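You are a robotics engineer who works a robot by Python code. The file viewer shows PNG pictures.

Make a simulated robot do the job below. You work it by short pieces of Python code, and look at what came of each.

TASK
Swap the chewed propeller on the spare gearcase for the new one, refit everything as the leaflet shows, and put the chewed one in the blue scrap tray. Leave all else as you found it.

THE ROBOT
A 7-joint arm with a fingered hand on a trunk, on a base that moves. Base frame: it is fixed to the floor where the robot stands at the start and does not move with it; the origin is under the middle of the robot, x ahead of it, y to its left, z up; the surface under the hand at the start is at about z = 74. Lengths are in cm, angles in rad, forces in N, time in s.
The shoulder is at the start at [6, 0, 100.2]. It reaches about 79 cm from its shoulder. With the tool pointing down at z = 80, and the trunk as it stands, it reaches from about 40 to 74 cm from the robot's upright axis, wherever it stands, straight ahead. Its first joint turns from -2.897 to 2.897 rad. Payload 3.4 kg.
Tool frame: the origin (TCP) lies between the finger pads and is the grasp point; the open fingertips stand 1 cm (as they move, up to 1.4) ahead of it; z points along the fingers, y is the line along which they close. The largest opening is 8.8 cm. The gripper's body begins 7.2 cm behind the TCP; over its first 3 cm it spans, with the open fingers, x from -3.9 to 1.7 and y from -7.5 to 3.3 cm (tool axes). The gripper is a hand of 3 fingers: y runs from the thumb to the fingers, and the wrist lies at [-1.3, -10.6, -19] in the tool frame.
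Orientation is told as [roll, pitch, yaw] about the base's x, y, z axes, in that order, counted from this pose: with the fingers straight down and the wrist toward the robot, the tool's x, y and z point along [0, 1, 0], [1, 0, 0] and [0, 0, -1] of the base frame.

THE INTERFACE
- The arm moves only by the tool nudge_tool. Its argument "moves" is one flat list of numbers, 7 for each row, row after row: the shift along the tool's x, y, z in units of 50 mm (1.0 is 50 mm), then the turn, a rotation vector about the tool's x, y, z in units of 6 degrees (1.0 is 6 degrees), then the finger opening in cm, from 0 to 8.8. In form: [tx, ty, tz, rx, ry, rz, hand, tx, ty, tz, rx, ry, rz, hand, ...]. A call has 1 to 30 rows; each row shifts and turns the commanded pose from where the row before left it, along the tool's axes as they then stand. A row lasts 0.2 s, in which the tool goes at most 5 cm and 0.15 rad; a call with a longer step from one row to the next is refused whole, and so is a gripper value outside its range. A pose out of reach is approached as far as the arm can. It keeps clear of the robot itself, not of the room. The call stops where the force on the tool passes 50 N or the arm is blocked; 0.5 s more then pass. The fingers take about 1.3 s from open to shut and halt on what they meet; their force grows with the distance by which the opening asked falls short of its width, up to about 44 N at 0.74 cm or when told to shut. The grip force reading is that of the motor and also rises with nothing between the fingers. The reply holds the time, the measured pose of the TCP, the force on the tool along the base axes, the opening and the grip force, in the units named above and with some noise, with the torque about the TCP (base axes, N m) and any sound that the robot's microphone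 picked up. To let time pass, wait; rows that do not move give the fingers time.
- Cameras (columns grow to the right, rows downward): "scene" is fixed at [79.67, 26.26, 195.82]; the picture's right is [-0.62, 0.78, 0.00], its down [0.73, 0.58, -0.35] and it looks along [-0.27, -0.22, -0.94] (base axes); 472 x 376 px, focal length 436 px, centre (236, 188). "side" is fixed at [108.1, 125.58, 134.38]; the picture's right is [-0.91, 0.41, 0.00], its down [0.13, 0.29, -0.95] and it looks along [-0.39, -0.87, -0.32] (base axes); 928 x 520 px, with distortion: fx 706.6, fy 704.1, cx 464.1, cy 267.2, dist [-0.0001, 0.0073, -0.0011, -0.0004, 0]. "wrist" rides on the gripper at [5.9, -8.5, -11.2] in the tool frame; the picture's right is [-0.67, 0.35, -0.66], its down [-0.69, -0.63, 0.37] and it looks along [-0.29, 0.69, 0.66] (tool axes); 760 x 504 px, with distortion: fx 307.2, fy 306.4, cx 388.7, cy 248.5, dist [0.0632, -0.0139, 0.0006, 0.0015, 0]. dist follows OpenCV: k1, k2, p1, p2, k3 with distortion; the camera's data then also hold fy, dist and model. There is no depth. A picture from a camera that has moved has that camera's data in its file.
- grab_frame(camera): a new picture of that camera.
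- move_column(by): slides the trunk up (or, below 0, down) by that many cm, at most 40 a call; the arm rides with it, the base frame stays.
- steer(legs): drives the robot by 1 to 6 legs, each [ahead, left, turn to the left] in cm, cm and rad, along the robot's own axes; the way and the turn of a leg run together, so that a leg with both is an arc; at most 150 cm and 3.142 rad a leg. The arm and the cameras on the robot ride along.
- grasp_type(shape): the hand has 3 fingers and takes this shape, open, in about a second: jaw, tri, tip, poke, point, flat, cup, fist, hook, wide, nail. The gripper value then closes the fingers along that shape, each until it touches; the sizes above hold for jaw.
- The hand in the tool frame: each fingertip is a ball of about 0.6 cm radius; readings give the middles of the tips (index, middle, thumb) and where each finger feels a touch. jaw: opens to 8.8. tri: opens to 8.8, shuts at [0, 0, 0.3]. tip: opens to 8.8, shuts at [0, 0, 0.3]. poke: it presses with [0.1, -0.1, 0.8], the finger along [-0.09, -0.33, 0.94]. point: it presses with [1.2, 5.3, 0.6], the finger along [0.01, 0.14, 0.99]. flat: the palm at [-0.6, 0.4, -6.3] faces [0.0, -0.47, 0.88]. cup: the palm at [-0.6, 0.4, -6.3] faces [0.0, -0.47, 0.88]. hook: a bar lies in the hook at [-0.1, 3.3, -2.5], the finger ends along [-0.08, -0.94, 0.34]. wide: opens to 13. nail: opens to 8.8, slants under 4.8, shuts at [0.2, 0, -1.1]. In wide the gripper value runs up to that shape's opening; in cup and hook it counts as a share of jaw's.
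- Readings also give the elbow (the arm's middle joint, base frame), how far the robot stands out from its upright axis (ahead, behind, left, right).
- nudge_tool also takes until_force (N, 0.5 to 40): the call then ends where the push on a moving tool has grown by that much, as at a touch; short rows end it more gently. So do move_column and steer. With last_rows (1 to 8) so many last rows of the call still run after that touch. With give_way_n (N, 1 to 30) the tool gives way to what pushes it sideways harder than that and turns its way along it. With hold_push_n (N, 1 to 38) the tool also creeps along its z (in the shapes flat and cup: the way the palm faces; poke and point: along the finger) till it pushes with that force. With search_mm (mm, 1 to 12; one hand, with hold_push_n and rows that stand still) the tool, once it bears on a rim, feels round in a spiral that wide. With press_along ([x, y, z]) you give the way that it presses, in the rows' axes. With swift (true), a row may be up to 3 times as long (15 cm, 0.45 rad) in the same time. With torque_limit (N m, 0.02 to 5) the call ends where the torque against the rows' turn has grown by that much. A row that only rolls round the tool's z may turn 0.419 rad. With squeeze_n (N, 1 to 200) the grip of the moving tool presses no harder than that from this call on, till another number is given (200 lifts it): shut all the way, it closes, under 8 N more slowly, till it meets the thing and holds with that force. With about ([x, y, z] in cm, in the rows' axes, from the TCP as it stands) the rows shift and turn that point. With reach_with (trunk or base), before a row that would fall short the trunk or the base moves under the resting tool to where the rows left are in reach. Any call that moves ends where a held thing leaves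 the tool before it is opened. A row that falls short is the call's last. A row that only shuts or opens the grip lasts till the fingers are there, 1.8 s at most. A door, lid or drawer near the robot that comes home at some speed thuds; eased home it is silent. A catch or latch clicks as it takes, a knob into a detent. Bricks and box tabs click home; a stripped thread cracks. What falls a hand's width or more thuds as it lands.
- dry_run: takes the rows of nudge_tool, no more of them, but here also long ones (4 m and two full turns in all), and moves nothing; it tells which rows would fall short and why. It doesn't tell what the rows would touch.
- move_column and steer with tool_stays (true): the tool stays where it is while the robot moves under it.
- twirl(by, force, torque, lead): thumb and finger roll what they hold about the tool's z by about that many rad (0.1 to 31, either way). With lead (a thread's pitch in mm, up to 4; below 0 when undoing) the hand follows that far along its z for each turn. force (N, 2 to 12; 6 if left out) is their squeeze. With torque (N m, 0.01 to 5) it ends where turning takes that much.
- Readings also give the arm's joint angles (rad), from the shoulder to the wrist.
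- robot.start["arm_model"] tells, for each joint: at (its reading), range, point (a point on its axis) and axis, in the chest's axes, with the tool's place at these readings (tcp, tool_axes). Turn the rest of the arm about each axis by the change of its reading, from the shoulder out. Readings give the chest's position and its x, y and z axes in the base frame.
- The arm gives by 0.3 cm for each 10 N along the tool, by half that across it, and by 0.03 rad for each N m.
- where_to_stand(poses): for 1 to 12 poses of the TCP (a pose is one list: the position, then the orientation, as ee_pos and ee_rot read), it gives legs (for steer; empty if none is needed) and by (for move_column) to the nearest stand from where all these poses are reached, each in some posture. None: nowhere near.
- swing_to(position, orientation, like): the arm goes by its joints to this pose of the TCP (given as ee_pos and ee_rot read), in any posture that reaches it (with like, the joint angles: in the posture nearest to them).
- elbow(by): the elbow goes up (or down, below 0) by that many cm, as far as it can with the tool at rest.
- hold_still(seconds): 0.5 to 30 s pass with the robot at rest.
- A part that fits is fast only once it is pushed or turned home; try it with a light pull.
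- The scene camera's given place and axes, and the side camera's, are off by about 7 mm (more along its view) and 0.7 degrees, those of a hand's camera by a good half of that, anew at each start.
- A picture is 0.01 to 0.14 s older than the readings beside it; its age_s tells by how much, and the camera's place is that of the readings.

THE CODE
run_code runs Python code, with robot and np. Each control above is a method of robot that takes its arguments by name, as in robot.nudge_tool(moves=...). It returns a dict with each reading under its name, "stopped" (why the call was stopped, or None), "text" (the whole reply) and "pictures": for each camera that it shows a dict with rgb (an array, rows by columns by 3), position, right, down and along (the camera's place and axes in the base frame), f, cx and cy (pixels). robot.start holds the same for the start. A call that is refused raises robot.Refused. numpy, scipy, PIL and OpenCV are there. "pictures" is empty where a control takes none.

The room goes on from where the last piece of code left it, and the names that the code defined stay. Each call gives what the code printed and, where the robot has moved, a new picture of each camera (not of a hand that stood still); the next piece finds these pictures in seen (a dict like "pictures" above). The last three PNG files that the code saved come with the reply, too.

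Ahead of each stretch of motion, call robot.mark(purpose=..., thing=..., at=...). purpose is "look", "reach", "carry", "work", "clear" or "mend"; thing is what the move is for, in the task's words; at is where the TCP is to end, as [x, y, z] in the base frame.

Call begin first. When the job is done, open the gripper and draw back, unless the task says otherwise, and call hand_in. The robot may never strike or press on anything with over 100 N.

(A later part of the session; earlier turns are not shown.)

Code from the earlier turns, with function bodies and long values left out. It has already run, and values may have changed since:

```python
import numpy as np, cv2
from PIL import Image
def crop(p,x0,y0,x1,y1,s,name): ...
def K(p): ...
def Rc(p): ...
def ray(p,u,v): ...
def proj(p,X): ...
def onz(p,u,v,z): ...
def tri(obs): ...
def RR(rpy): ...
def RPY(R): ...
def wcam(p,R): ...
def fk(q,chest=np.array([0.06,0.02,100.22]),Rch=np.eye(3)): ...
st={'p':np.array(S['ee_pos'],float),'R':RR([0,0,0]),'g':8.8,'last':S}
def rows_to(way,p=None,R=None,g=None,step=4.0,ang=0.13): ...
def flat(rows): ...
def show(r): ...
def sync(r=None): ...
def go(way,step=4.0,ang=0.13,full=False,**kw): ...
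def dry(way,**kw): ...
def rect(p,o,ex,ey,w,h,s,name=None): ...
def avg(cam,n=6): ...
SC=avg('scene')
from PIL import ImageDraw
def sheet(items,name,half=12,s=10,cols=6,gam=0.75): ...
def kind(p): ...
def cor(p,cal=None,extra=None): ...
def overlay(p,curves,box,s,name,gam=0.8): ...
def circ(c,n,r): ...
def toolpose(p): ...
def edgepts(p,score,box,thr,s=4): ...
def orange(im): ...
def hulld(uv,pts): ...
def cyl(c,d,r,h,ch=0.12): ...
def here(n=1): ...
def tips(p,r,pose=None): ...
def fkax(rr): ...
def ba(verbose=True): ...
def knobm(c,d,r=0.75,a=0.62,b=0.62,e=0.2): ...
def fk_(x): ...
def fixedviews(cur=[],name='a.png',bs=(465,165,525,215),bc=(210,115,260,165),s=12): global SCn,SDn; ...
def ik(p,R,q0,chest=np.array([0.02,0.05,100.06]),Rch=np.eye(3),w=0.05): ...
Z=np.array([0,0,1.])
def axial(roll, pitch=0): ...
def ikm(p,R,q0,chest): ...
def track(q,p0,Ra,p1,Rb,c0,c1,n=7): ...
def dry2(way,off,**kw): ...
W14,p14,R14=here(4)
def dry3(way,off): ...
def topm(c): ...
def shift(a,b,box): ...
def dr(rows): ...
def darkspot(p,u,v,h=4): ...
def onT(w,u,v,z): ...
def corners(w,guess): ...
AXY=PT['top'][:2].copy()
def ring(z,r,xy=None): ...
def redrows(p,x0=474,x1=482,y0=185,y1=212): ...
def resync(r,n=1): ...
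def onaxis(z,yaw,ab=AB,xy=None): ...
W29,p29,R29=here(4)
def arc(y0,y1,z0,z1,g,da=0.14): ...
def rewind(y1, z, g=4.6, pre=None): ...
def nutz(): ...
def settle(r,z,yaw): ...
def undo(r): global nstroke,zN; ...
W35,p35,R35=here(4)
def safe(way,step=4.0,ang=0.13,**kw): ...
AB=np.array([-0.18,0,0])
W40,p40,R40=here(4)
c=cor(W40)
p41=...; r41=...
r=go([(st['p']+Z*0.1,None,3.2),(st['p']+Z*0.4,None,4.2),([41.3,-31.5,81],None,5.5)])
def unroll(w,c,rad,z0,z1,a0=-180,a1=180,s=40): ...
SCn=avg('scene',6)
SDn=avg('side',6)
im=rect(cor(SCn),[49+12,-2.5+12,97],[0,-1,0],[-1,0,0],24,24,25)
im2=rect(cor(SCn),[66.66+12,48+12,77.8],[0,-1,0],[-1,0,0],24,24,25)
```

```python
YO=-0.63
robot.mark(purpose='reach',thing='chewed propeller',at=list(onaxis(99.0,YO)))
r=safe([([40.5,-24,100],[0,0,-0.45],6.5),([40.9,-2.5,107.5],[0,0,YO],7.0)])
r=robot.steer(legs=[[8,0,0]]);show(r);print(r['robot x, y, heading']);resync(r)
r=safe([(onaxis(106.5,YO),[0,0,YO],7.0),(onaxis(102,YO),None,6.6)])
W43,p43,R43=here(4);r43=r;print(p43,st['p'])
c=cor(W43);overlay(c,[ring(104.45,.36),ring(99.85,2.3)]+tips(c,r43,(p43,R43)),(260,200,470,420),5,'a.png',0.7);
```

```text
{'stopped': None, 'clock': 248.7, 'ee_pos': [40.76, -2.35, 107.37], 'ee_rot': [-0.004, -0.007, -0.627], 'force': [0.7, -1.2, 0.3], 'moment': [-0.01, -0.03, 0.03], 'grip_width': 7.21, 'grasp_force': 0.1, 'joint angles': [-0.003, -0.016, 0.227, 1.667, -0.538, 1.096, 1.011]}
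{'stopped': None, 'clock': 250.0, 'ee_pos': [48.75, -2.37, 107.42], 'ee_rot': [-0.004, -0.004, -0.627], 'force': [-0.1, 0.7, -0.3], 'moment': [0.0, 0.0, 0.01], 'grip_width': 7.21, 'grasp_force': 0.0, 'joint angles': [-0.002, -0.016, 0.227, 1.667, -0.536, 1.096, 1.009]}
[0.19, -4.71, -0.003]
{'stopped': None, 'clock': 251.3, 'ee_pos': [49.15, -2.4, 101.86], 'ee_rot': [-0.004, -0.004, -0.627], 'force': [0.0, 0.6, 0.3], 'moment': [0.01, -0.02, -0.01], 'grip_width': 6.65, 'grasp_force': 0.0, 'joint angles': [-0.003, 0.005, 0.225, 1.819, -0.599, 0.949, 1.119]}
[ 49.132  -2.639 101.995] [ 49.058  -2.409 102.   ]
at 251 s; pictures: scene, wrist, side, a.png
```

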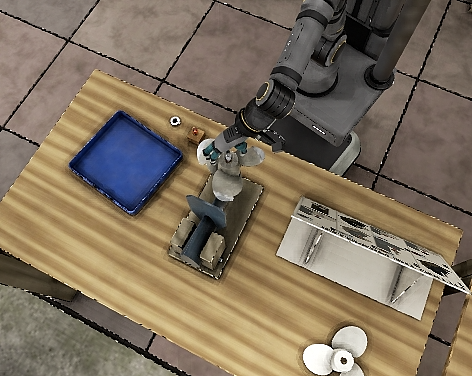

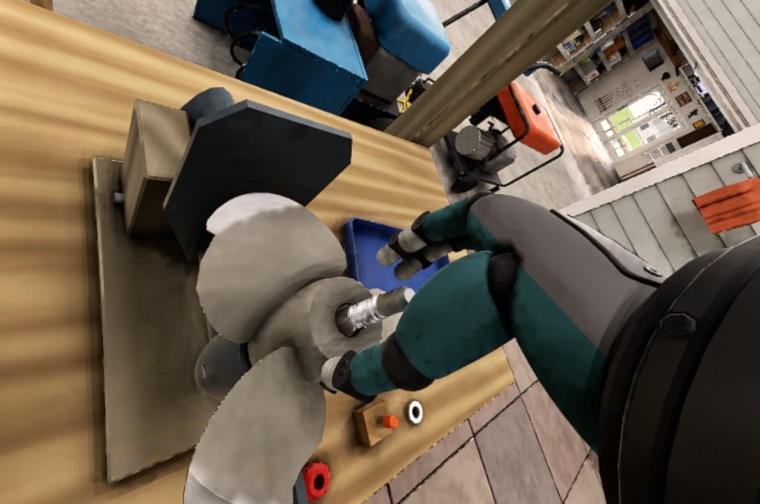

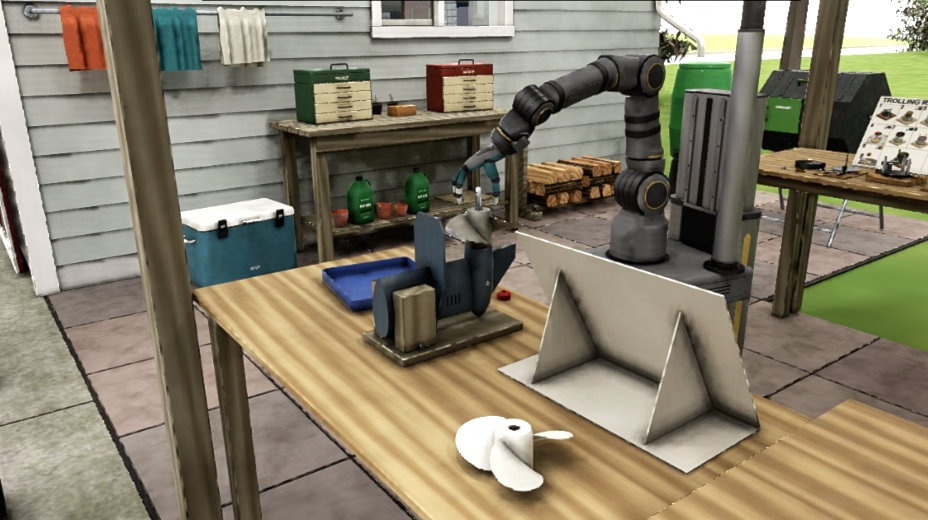

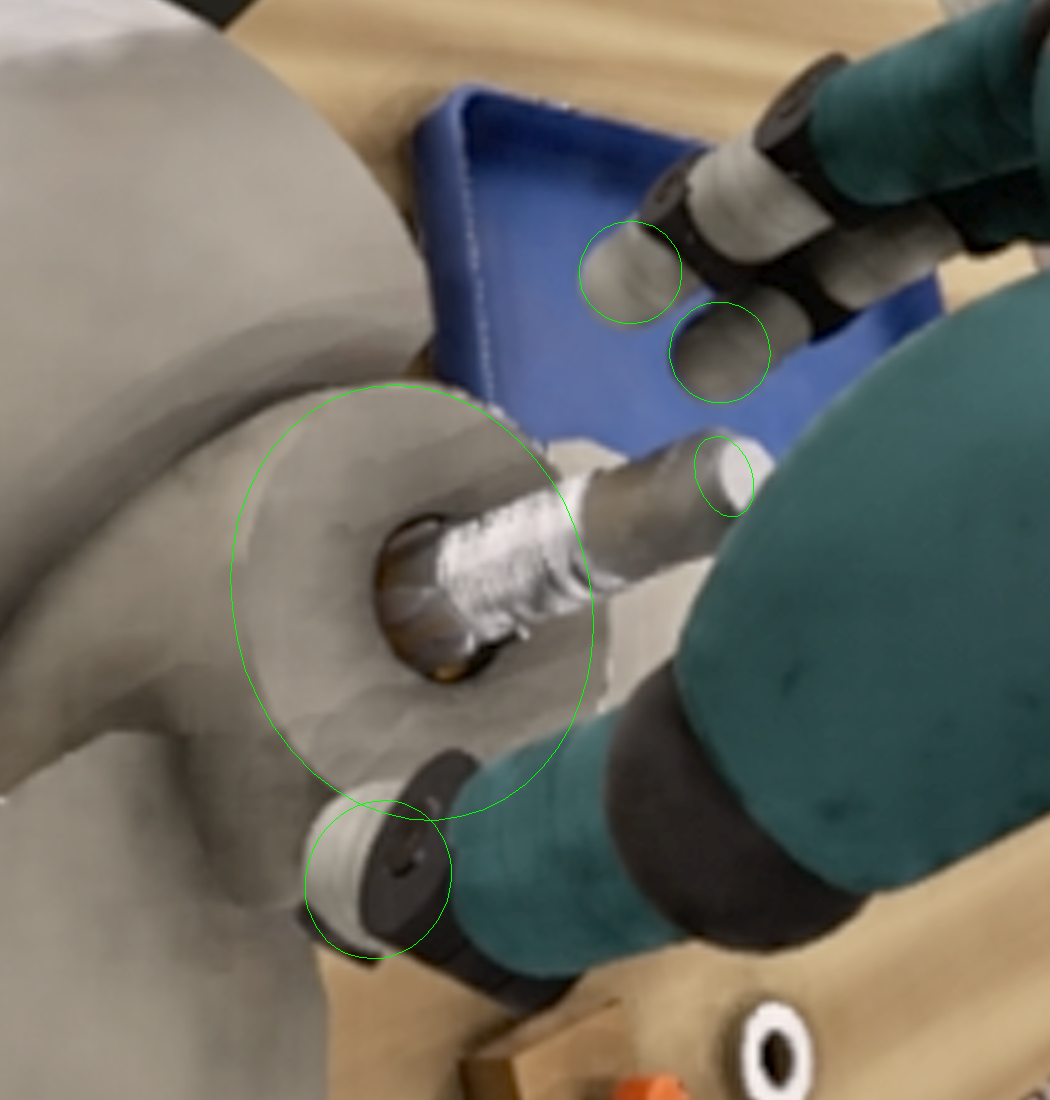

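```python
t=onT(W43,409,294.6,-2.5);t2=onT(W43,347.4,319.6,2.1);print(t,t2)
d=R43@np.r_[((t+t2)/2-AB)[:2],0];d[2]=0
a=st['p']+d
r=go([([a[0],a[1],100.5],None,6.2),([a[0],a[1],99.05],None,6.0,0.3)],until_force=3,full=True)
r=go([(None,None,0.0)],squeeze_n=25,full=True)
W44,p44,R44=here(4);r44=r;print(p44,st['p'])
c=cor(W44);overlay(c,tips(c,r44,(p44,R44)),(280,200,470,420),5,'a.png',0.7);fixedviews(bs=(440,175,510,255),bc=(195,120,265,200),name='b.png',s=10)
```

```text
[-0.102  0.037 -2.5  ] [-0.051 -0.157  2.1  ]
clock: 253.4
ee_pos: [49.05, -2.25, 98.94]
ee_rot: [-0.003, -0.004, -0.627]
force: [0.0, 0.5, -0.2]
moment: [0.02, 0.02, 0.03]
grip_width: 6.0
grasp_force: 0.1
shape: jaw
fingertips: [[0.42, 3.63, 0.41], [-0.88, 3.55, 0.33], [-0.03, -3.75, 0.21]]
joint angles: [-0.009, 0.03, 0.225, 1.887, -0.648, 0.88, 1.194]
elbow: [10.27, -4.14, 125.0]
joints allow a turn about the tool's z of: [1.571, -2.967]
trunk travel left (down, up): [-46.6, 12.4]
robot x, y, heading: [0.18, -4.71, -0.003]
stands out: [53.7, 26.5, 27.9, 27.9]
chest position: [0.06, -4.87, 99.36]
chest axes: [[1.0, 0.0, 0.0004], [0.0, 1.0, -0.0006], [-0.0004, 0.0006, 1.0]]
clock: 254.8
ee_pos: [49.02, -2.27, 98.93]
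ee_rot: [-0.004, -0.002, -0.627]
force: [0.4, -0.2, 1.2]
mean force: [0.16, -0.36, 0.32]
moment: [0.03, 0.05, -0.05]
grip_width: 4.17
grasp_force: 24.6
shape: jaw
fingertips: [[0.61, 2.95, 0.33], [-0.95, 3.05, 0.34], [-0.08, -2.93, 0.29]]
touch: [[0.63, 2.62, 0.3], [-0.83, 2.69, 0.34], [0.05, -2.78, 0.3]]
joint angles: [-0.009, 0.03, 0.225, 1.887, -0.644, 0.881, 1.19]
elbow: [10.27, -4.14, 125.0]
joints allow a turn about the tool's z of: [1.571, -2.967]
trunk travel left (down, up): [-46.6, 12.4]
robot x, y, heading: [0.18, -4.72, -0.003]
stands out: [53.6, 26.5, 27.9, 27.9]
chest position: [0.05, -4.88, 99.36]
chest axes: [[1.0, 0.0, 0.0005], [0.0, 1.0, -0.0006], [-0.0005, 0.0006, 1.0]]
[49.135 -2.318 99.066] [49.071 -2.29  99.05 ]
at 255 s; pictures: scene, wrist, side, a.png, b.png
```

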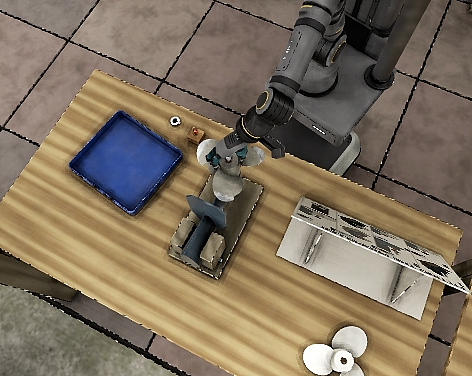

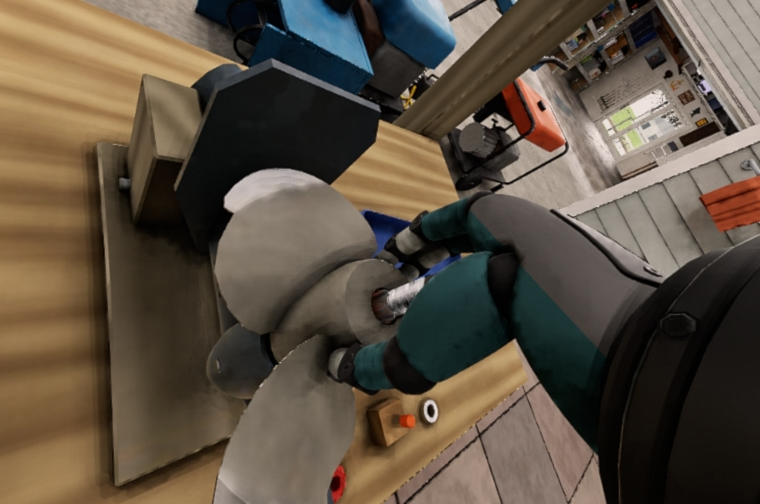

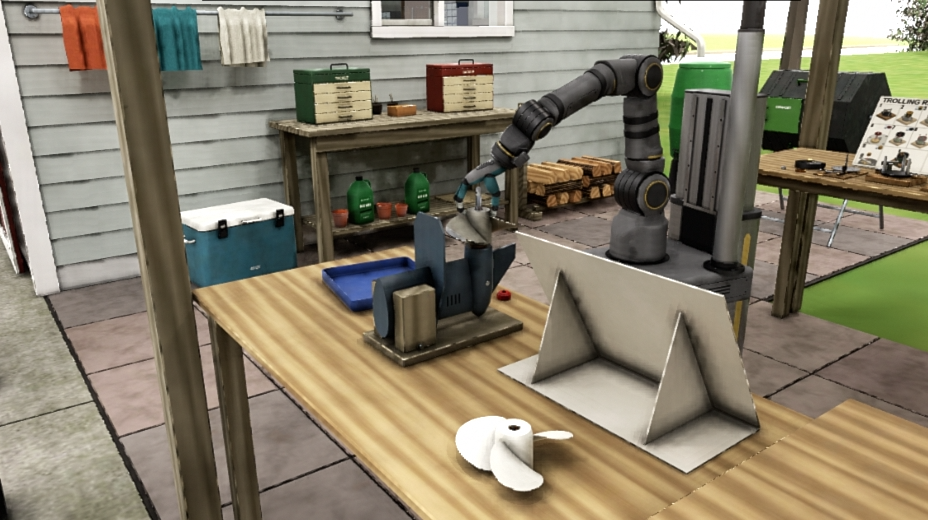

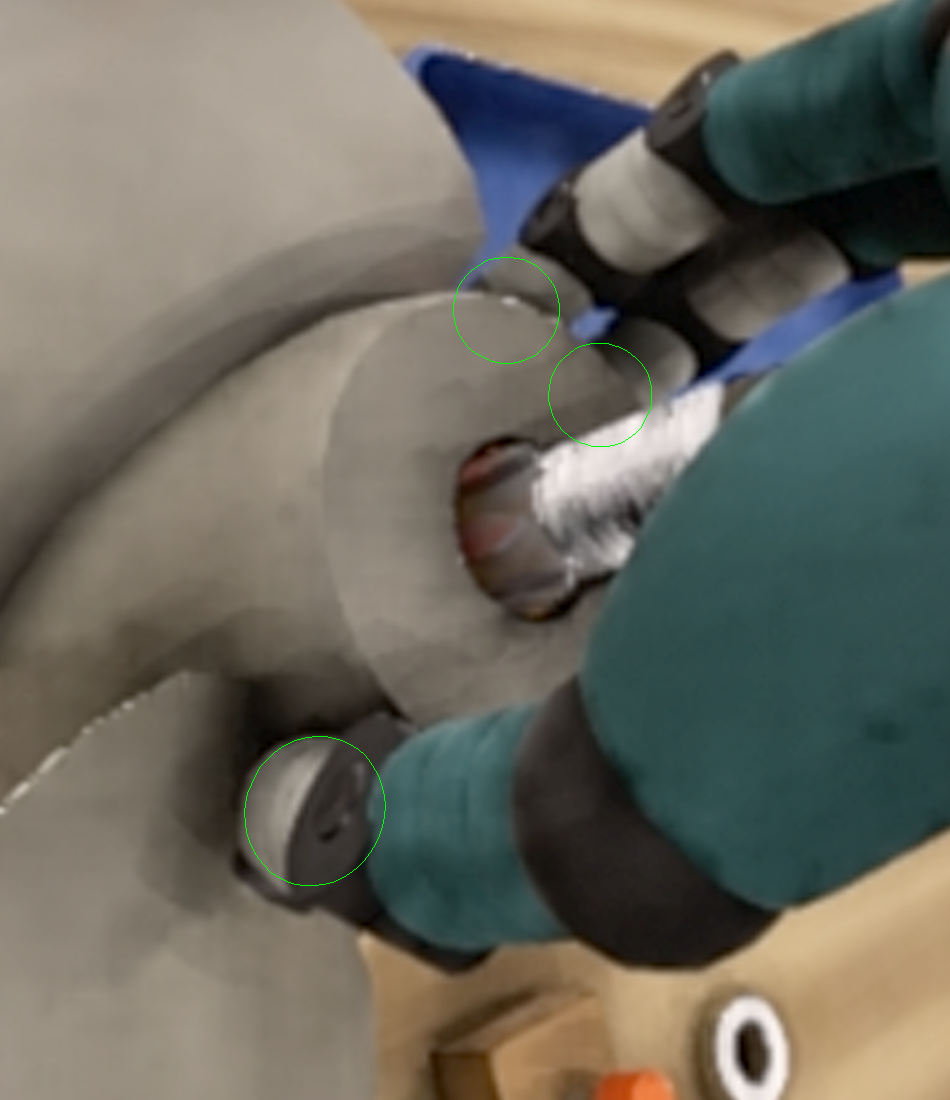

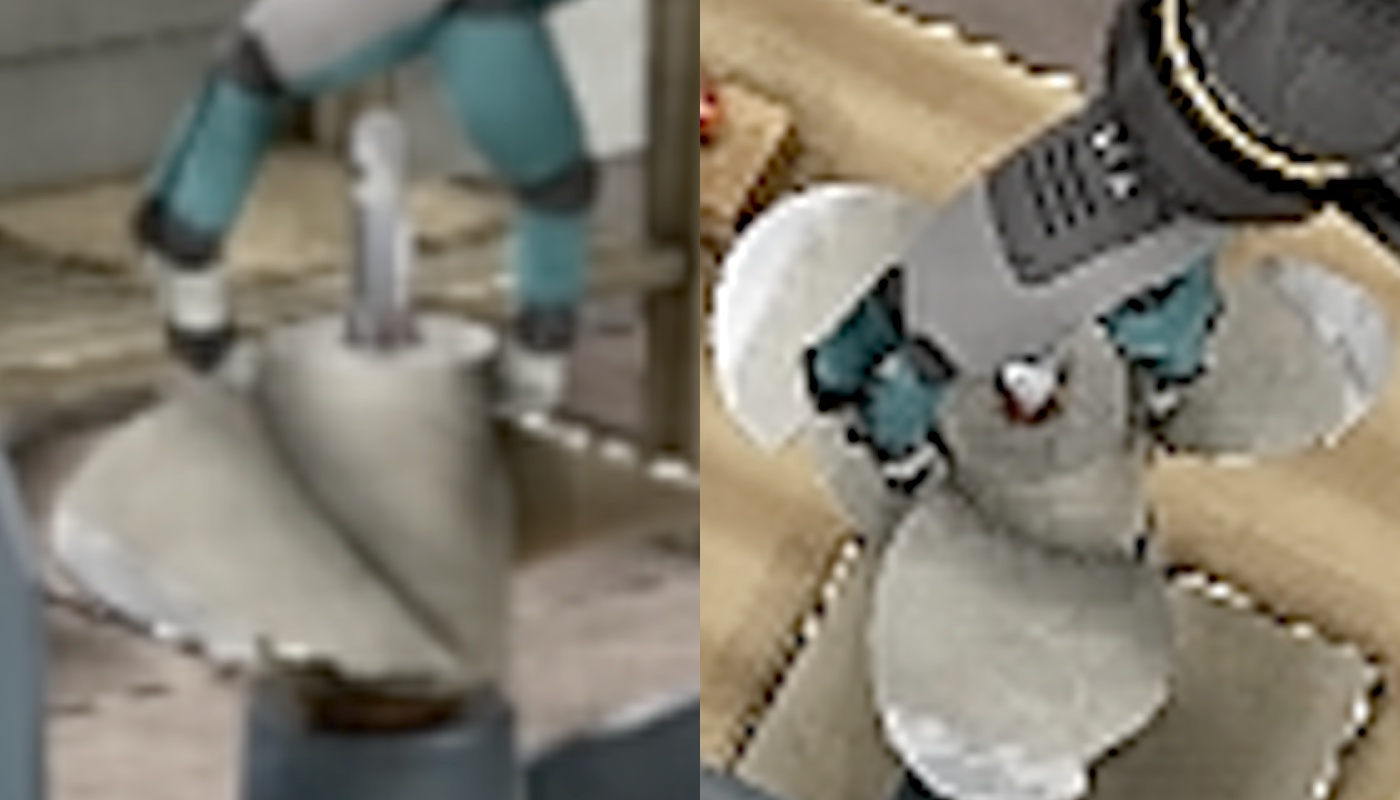

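```python
oldOn=st['p'].copy()
robot.mark(purpose='carry',thing='chewed propeller',at=[60.9,-33.2,80.4])
r=go([(st['p']+Z*1.0,None,0.0,0.34),(st['p']+Z*3.0,None,0.0,0.5),(None,None,0.0),(None,None,0.0)],until_force=14,full=True)
W45,p45,R45=here(4);r45=r;print(p45,st['p'])
c=cor(W45);overlay(c,[],(200,200,470,420),4,'a.png',0.7);fixedviews(bs=(440,175,510,265),bc=(195,115,265,205),name='b.png',s=10)
```

```text
clock: 256.9
ee_pos: [48.99, -2.33, 101.85]
ee_rot: [-0.004, -0.004, -0.627]
force: [0.4, 0.1, -5.0]
mean force: [0.15, 0.15, -4.03]
moment: [-0.02, 0.01, 0.0]
grip_width: 4.14
grasp_force: 24.9
shape: jaw
fingertips: [[0.49, 2.96, 0.31], [-0.95, 3.05, 0.34], [-0.02, -2.96, 0.35]]
touch: [[0.54, 2.65, 0.27], [-0.87, 2.64, 0.28], [-0.01, -2.6, 0.3]]
joint angles: [-0.007, 0.003, 0.223, 1.819, -0.599, 0.951, 1.119]
elbow: [9.73, -4.25, 125.4]
joints allow a turn about the tool's z of: [1.396, -2.793]
trunk travel left (down, up): [-46.6, 12.4]
robot x, y, heading: [0.18, -4.72, -0.003]
stands out: [53.5, 26.5, 27.9, 27.9]
chest position: [0.08, -4.87, 99.36]
chest axes: [[1.0, 0.0, 0.0001], [0.0, 1.0, -0.0006], [-0.0001, 0.0006, 1.0]]
[ 49.083  -2.413 101.906] [ 49.071  -2.29  102.05 ]
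at 257 s; pictures: scene, wrist, side, a.png, b.png
```

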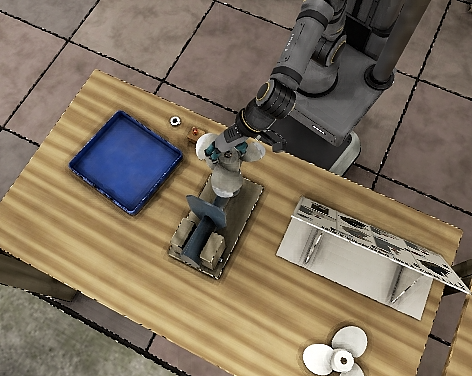

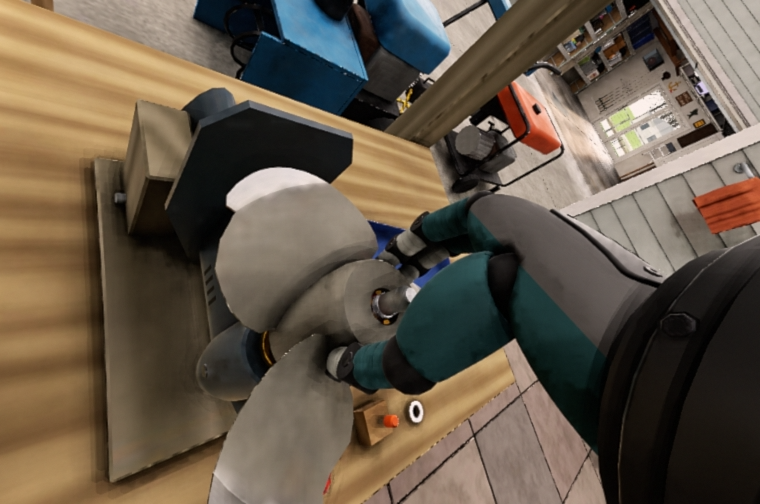

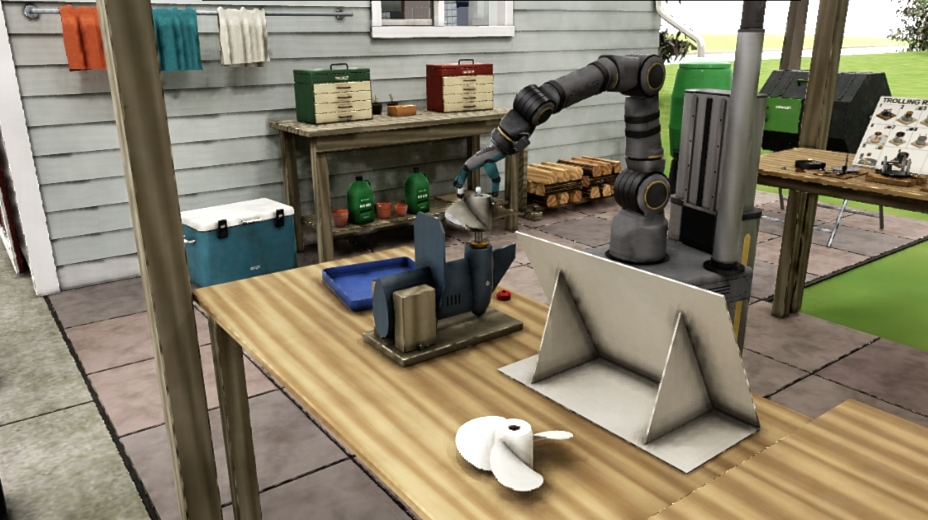

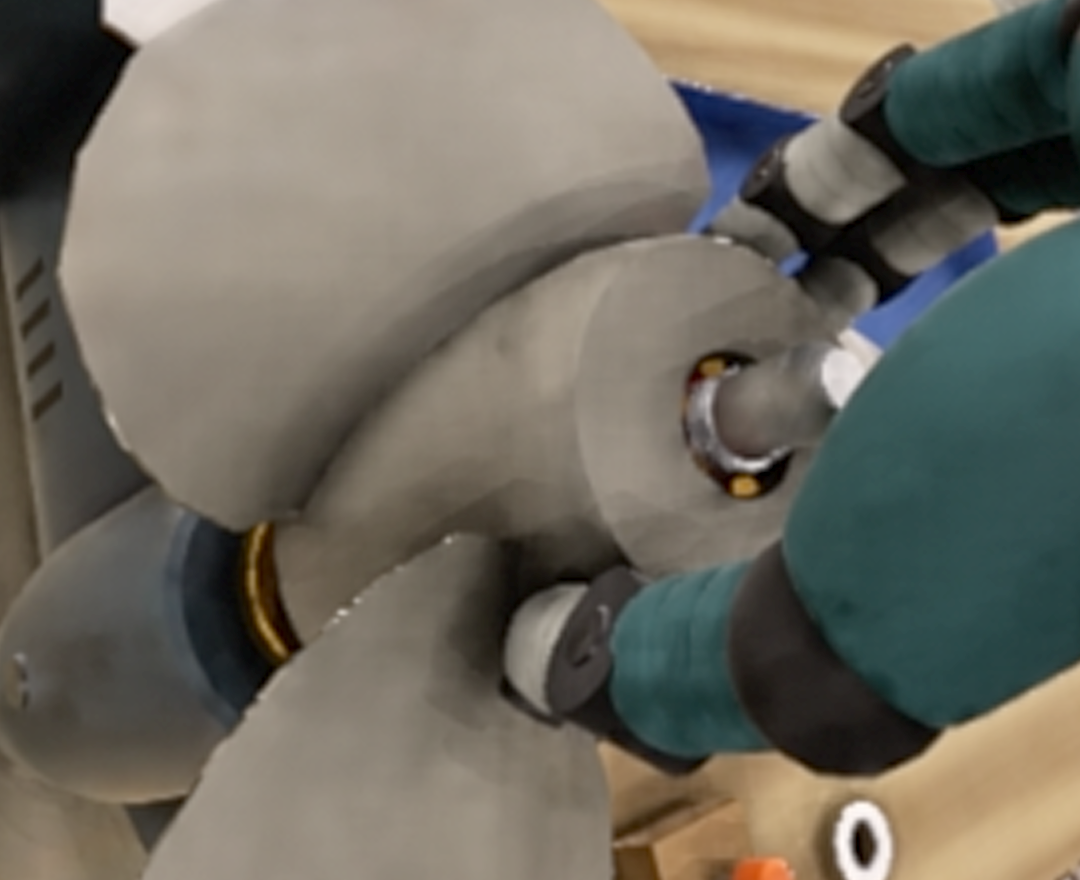

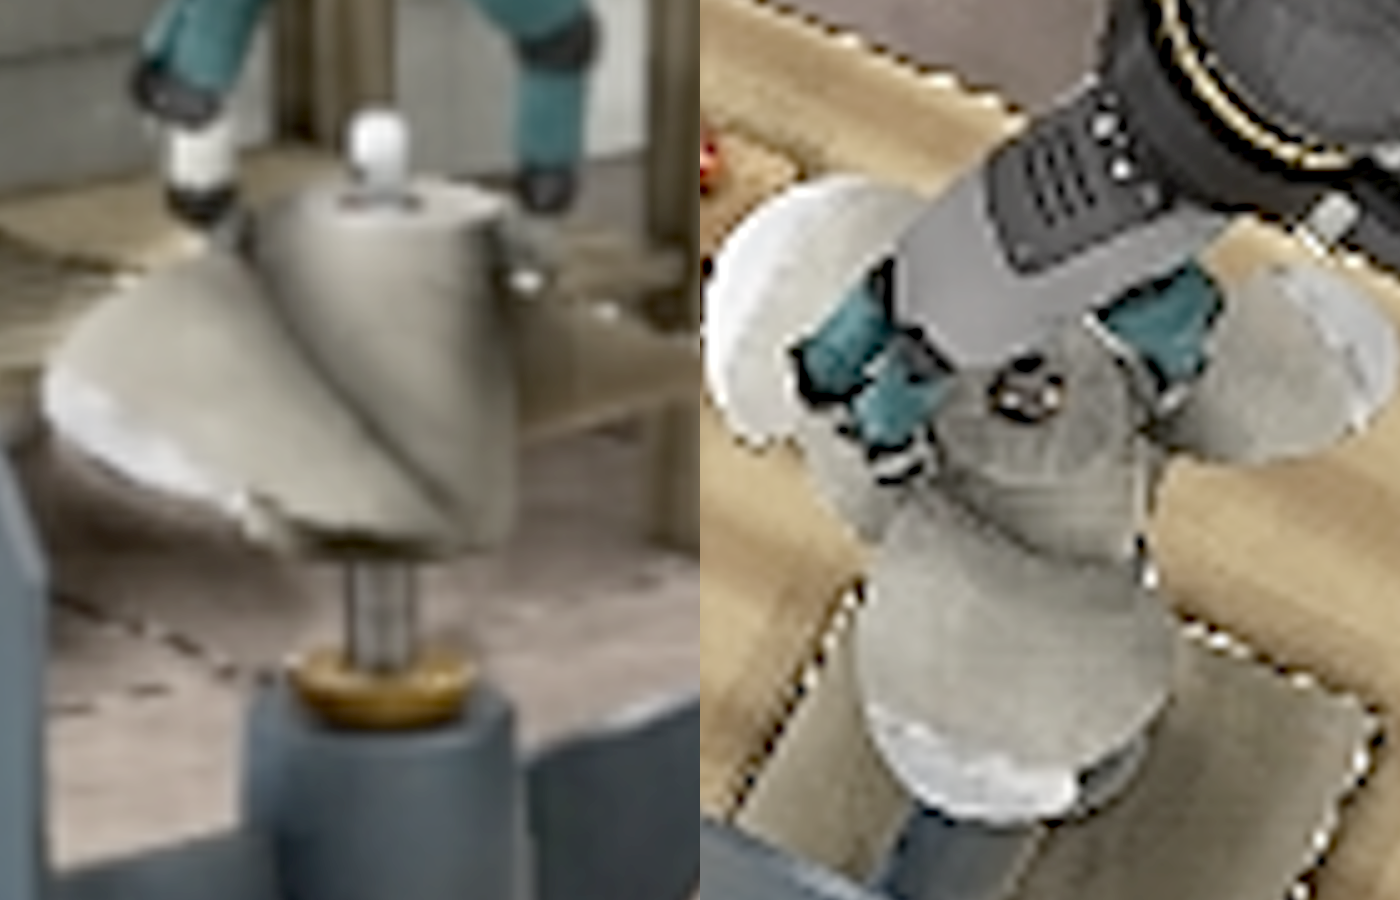

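```python
r=go([(oldOn+Z*13.0,None,0.0,0.9)],until_force=8,full=True)
W46,p46,R46=here(6);r46=r;print(p46,st['p'])
c=cor(W46);overlay(c,[ring(104.45,.36)],(200,200,470,420),4,'a.png',0.7);fixedviews(bs=(440,150,510,255),bc=(190,105,260,210),name='b.png',s=9)
overlay(c,[],(355,275,415,335),16,'c.png',0.6);
```

```text
clock: 261.4
ee_pos: [49.09, -2.38, 111.91]
ee_rot: [-0.004, -0.004, -0.627]
force: [0.7, 0.1, -3.4]
moment: [0.0, 0.01, 0.02]
grip_width: 4.12
grasp_force: 24.5
shape: jaw
fingertips: [[0.56, 2.84, 0.31], [-0.95, 3.05, 0.34], [0.03, -3.04, 0.16]]
touch: [[0.49, 2.74, 0.28], [-0.76, 2.62, 0.31], [0.04, -2.6, 0.19]]
joint angles: [-0.012, 0.014, 0.222, 1.489, -0.511, 1.227, 0.93]
elbow: [9.77, -4.07, 125.51]
joints allow a turn about the tool's z of: [1.047, -2.269]
trunk travel left (down, up): [-46.6, 12.4]
robot x, y, heading: [0.18, -4.71, -0.003]
stands out: [53.6, 26.5, 27.9, 27.9]
chest position: [0.08, -4.87, 99.36]
chest axes: [[1.0, 0.0, 0.0001], [0.0, 1.0, -0.0006], [-0.0001, 0.0006, 1.0]]
[ 49.239  -2.381 111.878] [ 49.071  -2.29  112.05 ]
at 261 s; pictures: scene, wrist, side, a.png, b.png, c.png
```

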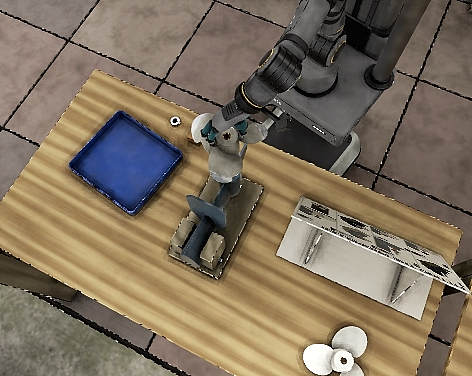

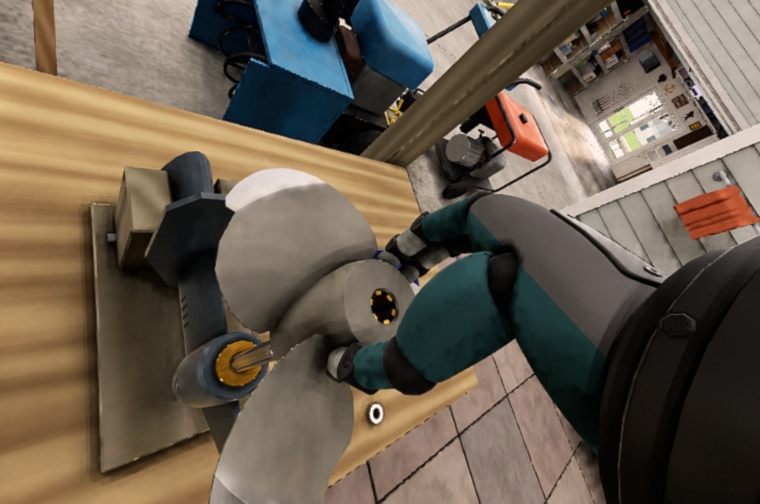

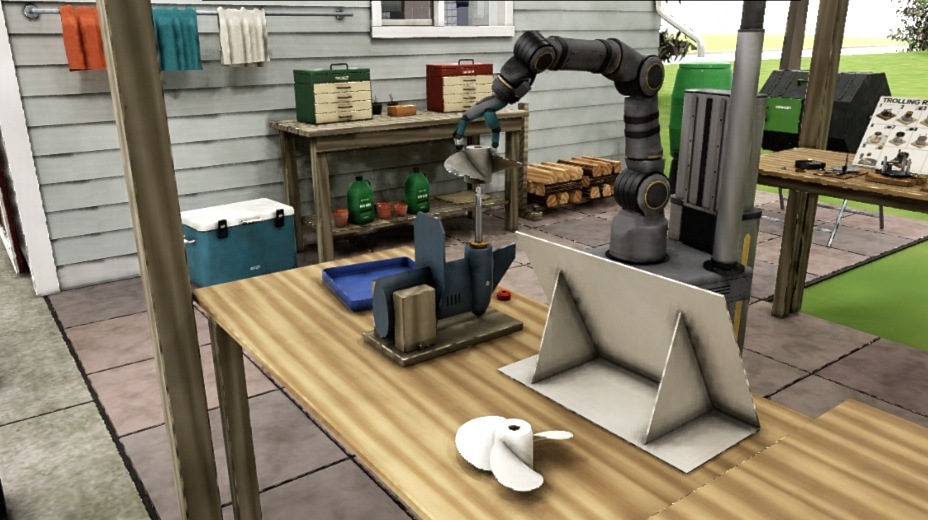

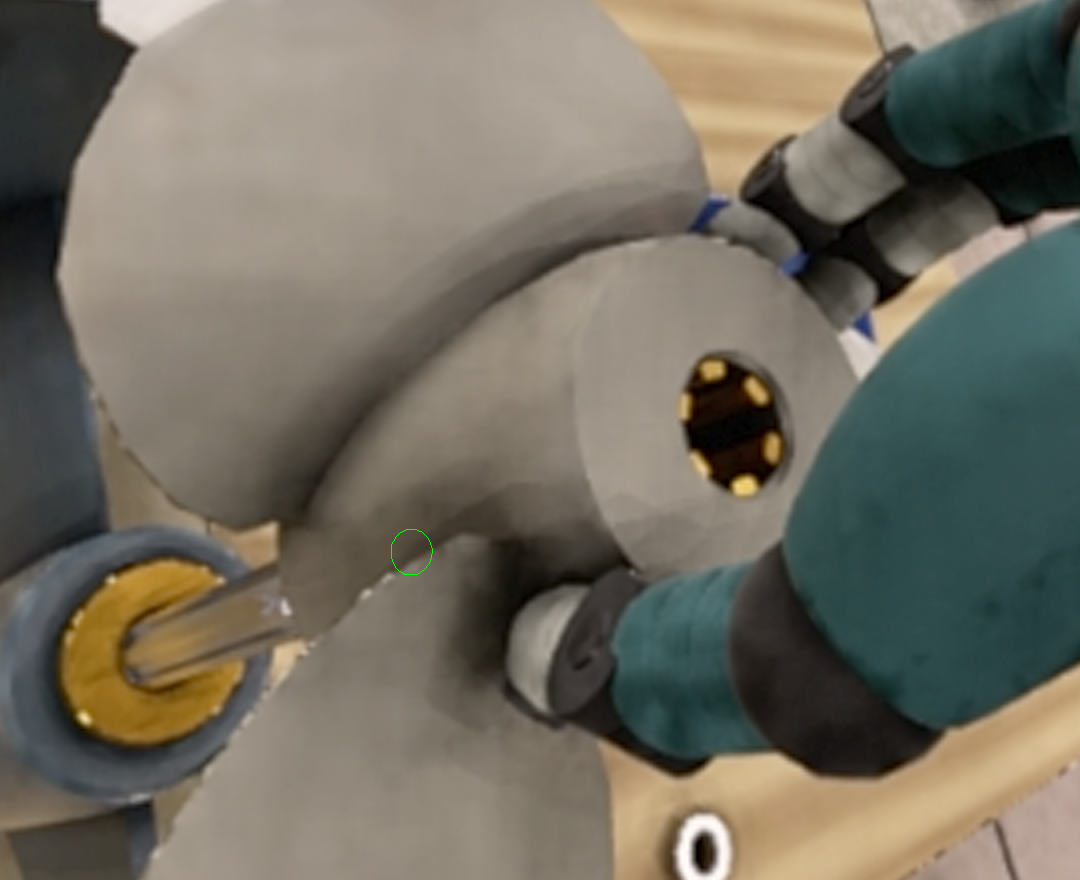

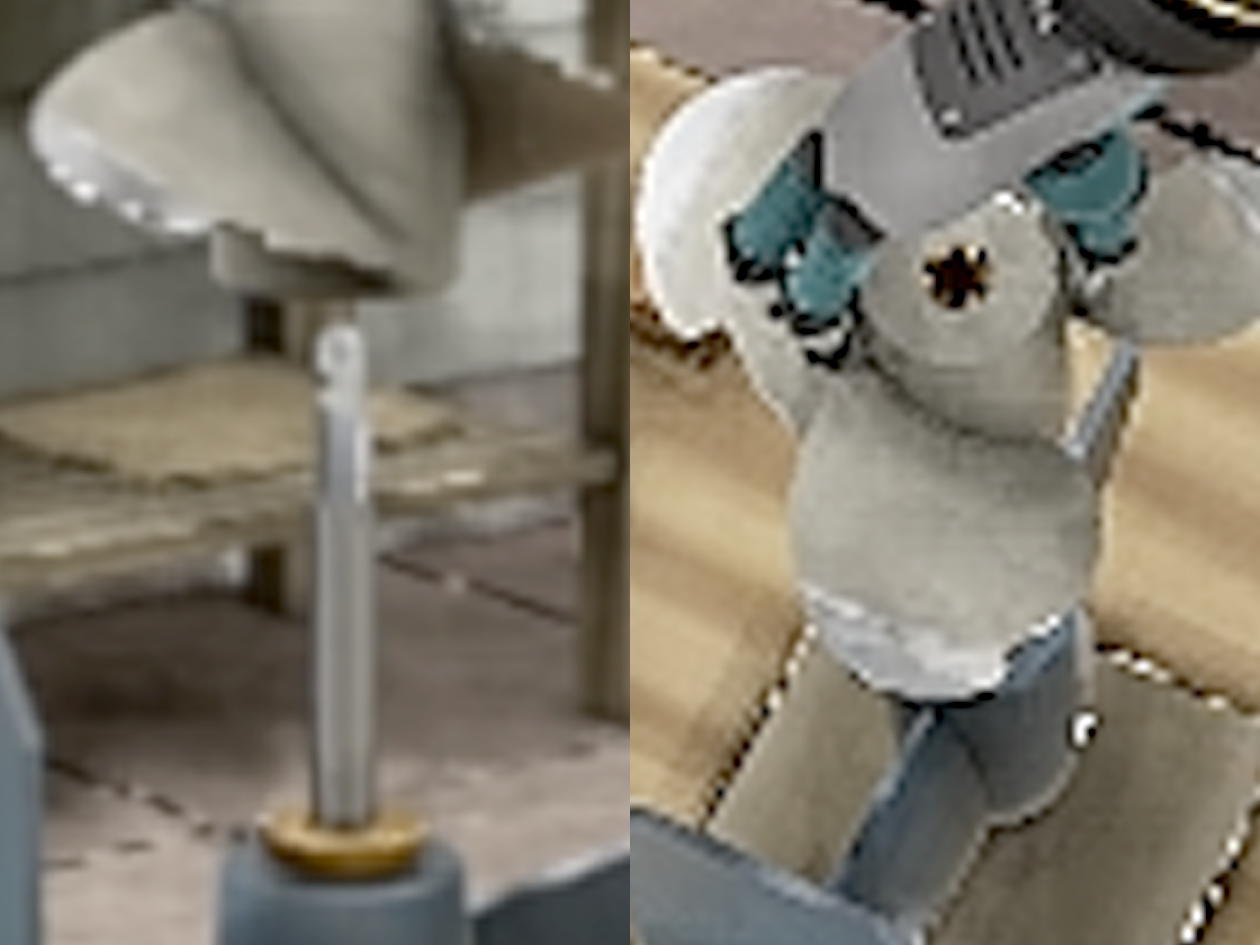

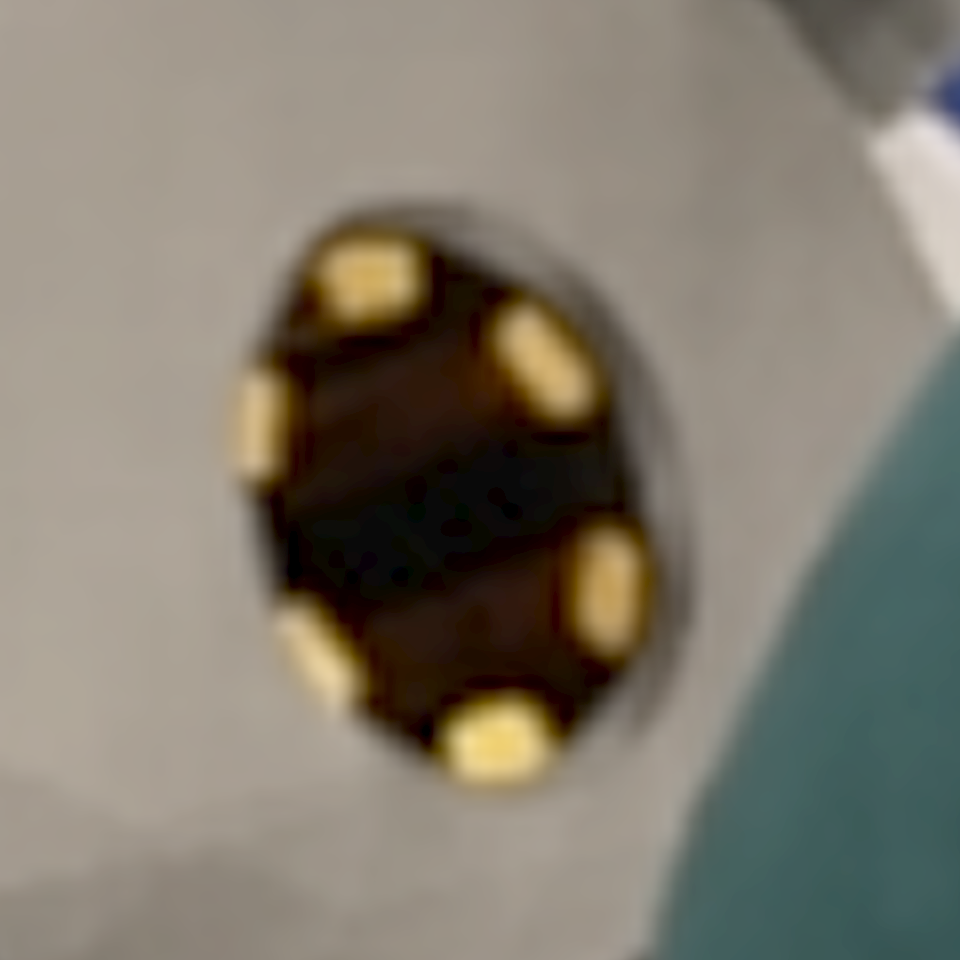

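```python
import inspect
print(st)
from PIL import Image
a=robot.grab_frame(camera='side')['pictures']['side']; Image.fromarray(a['rgb']).resize((1856,1040)).save('side.png')
b=robot.grab_frame(camera='scene')['pictures']['scene']; Image.fromarray(b['rgb']).resize((1416,1128)).save('scene.png')
c=robot.grab_frame(camera='wrist')['pictures']['wrist']; Image.fromarray(c['rgb']).resize((1520,1008)).save('wrist.png')
```

```text
{'p': array([ 49.071,  -2.29 , 112.05 ]), 'R': array([[ 0.589,  0.808,  0.   ],
       [ 0.808, -0.589,  0.   ],
       [ 0.   ,  0.   , -1.   ]]), 'g': 0.0, 'last': {'stopped': None, 'text': "clock: 261.4\nee_pos: [49.09, -2.38, 111.91]\nee_rot: [-0.004, -0.004, -0.627]\nforce: [0.7, 0.1, -3.4]\nmoment: [0.0, 0.01, 0.02]\ngrip_width: 4.12\ngrasp_force: 24.5\nshape: jaw\nfingertips: [[0.56, 2.84, 0.31], [-0.95, 3.05, 0.34], [0.03, -3.04, 0.16]]\ntouch: [[0.49, 2.74, 0.28], [-0.76, 2.62, 0.31], [0.04, -2.6, 0.19]]\njoint angles: [-0.012, 0.014, 0.222, 1.489, -0.511, 1.227, 0.93]\nelbow: [9.77, -4.07, 125.51]\njoints allow a turn about the tool's z of: [1.047, -2.269]\ntrunk travel left (down, up): [-46.6, 12.4]\nrobot x, y, heading: [0.18, -4.71, -0.003]\nstands out: [53.6, 26.5, 27.9, 27.9]\nchest position: [0.08, -4.87, 99.36]\nchest axes: [[1.0, 0.0, 0.0001], [0.0, 1.0, -0.0006], [-0.0001, 0.0006, 1.0]]", 'clock': 261.4, 'ee_pos': [49.09, -2.38, 111.91], 'ee_rot': [-0.004, -0.004, -0.627], 'force': [0.7, 0.1, -3.4], 'moment': [0.0, 0.01, 0.02], 'grip_width': 4.12, 'grasp_force': 24.5, 'shape': 'jaw', 'fingertips': [[0.56, 2.84, 0.31], [-0.95, 3.05, 0.34], [0.03, -3.04, 0.16]], 'touch': [[0.49, 2.74, 0.28], [-0.76, 2.62, 0.31], [0.04, -2.6, 0.19]], 'joint angles': [-0.012, 0.014, 0.222, 1.489, -0.511, 1.227, 0.93], 'elbow': [9.77, -4.07, 125.51], "joints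 allow a turn about the tool's z of": [1.047, -2.269], 'trunk travel left (down, up)': [-46.6, 12.4], 'robot x, y, heading': [0.18, -4.71, -0.003], 'stands out': [53.6, 26.5, 27.9, 27.9], 'chest position': [0.08, -4.87, 99.36], 'chest axes': [[1.0, 0.0, 0.0001], [0.0, 1.0, -0.0006], [-0.0001, 0.0006, 1.0]], 'pictures': {}}}
at 261 s; pictures: side.png, scene.png, wrist.png
```

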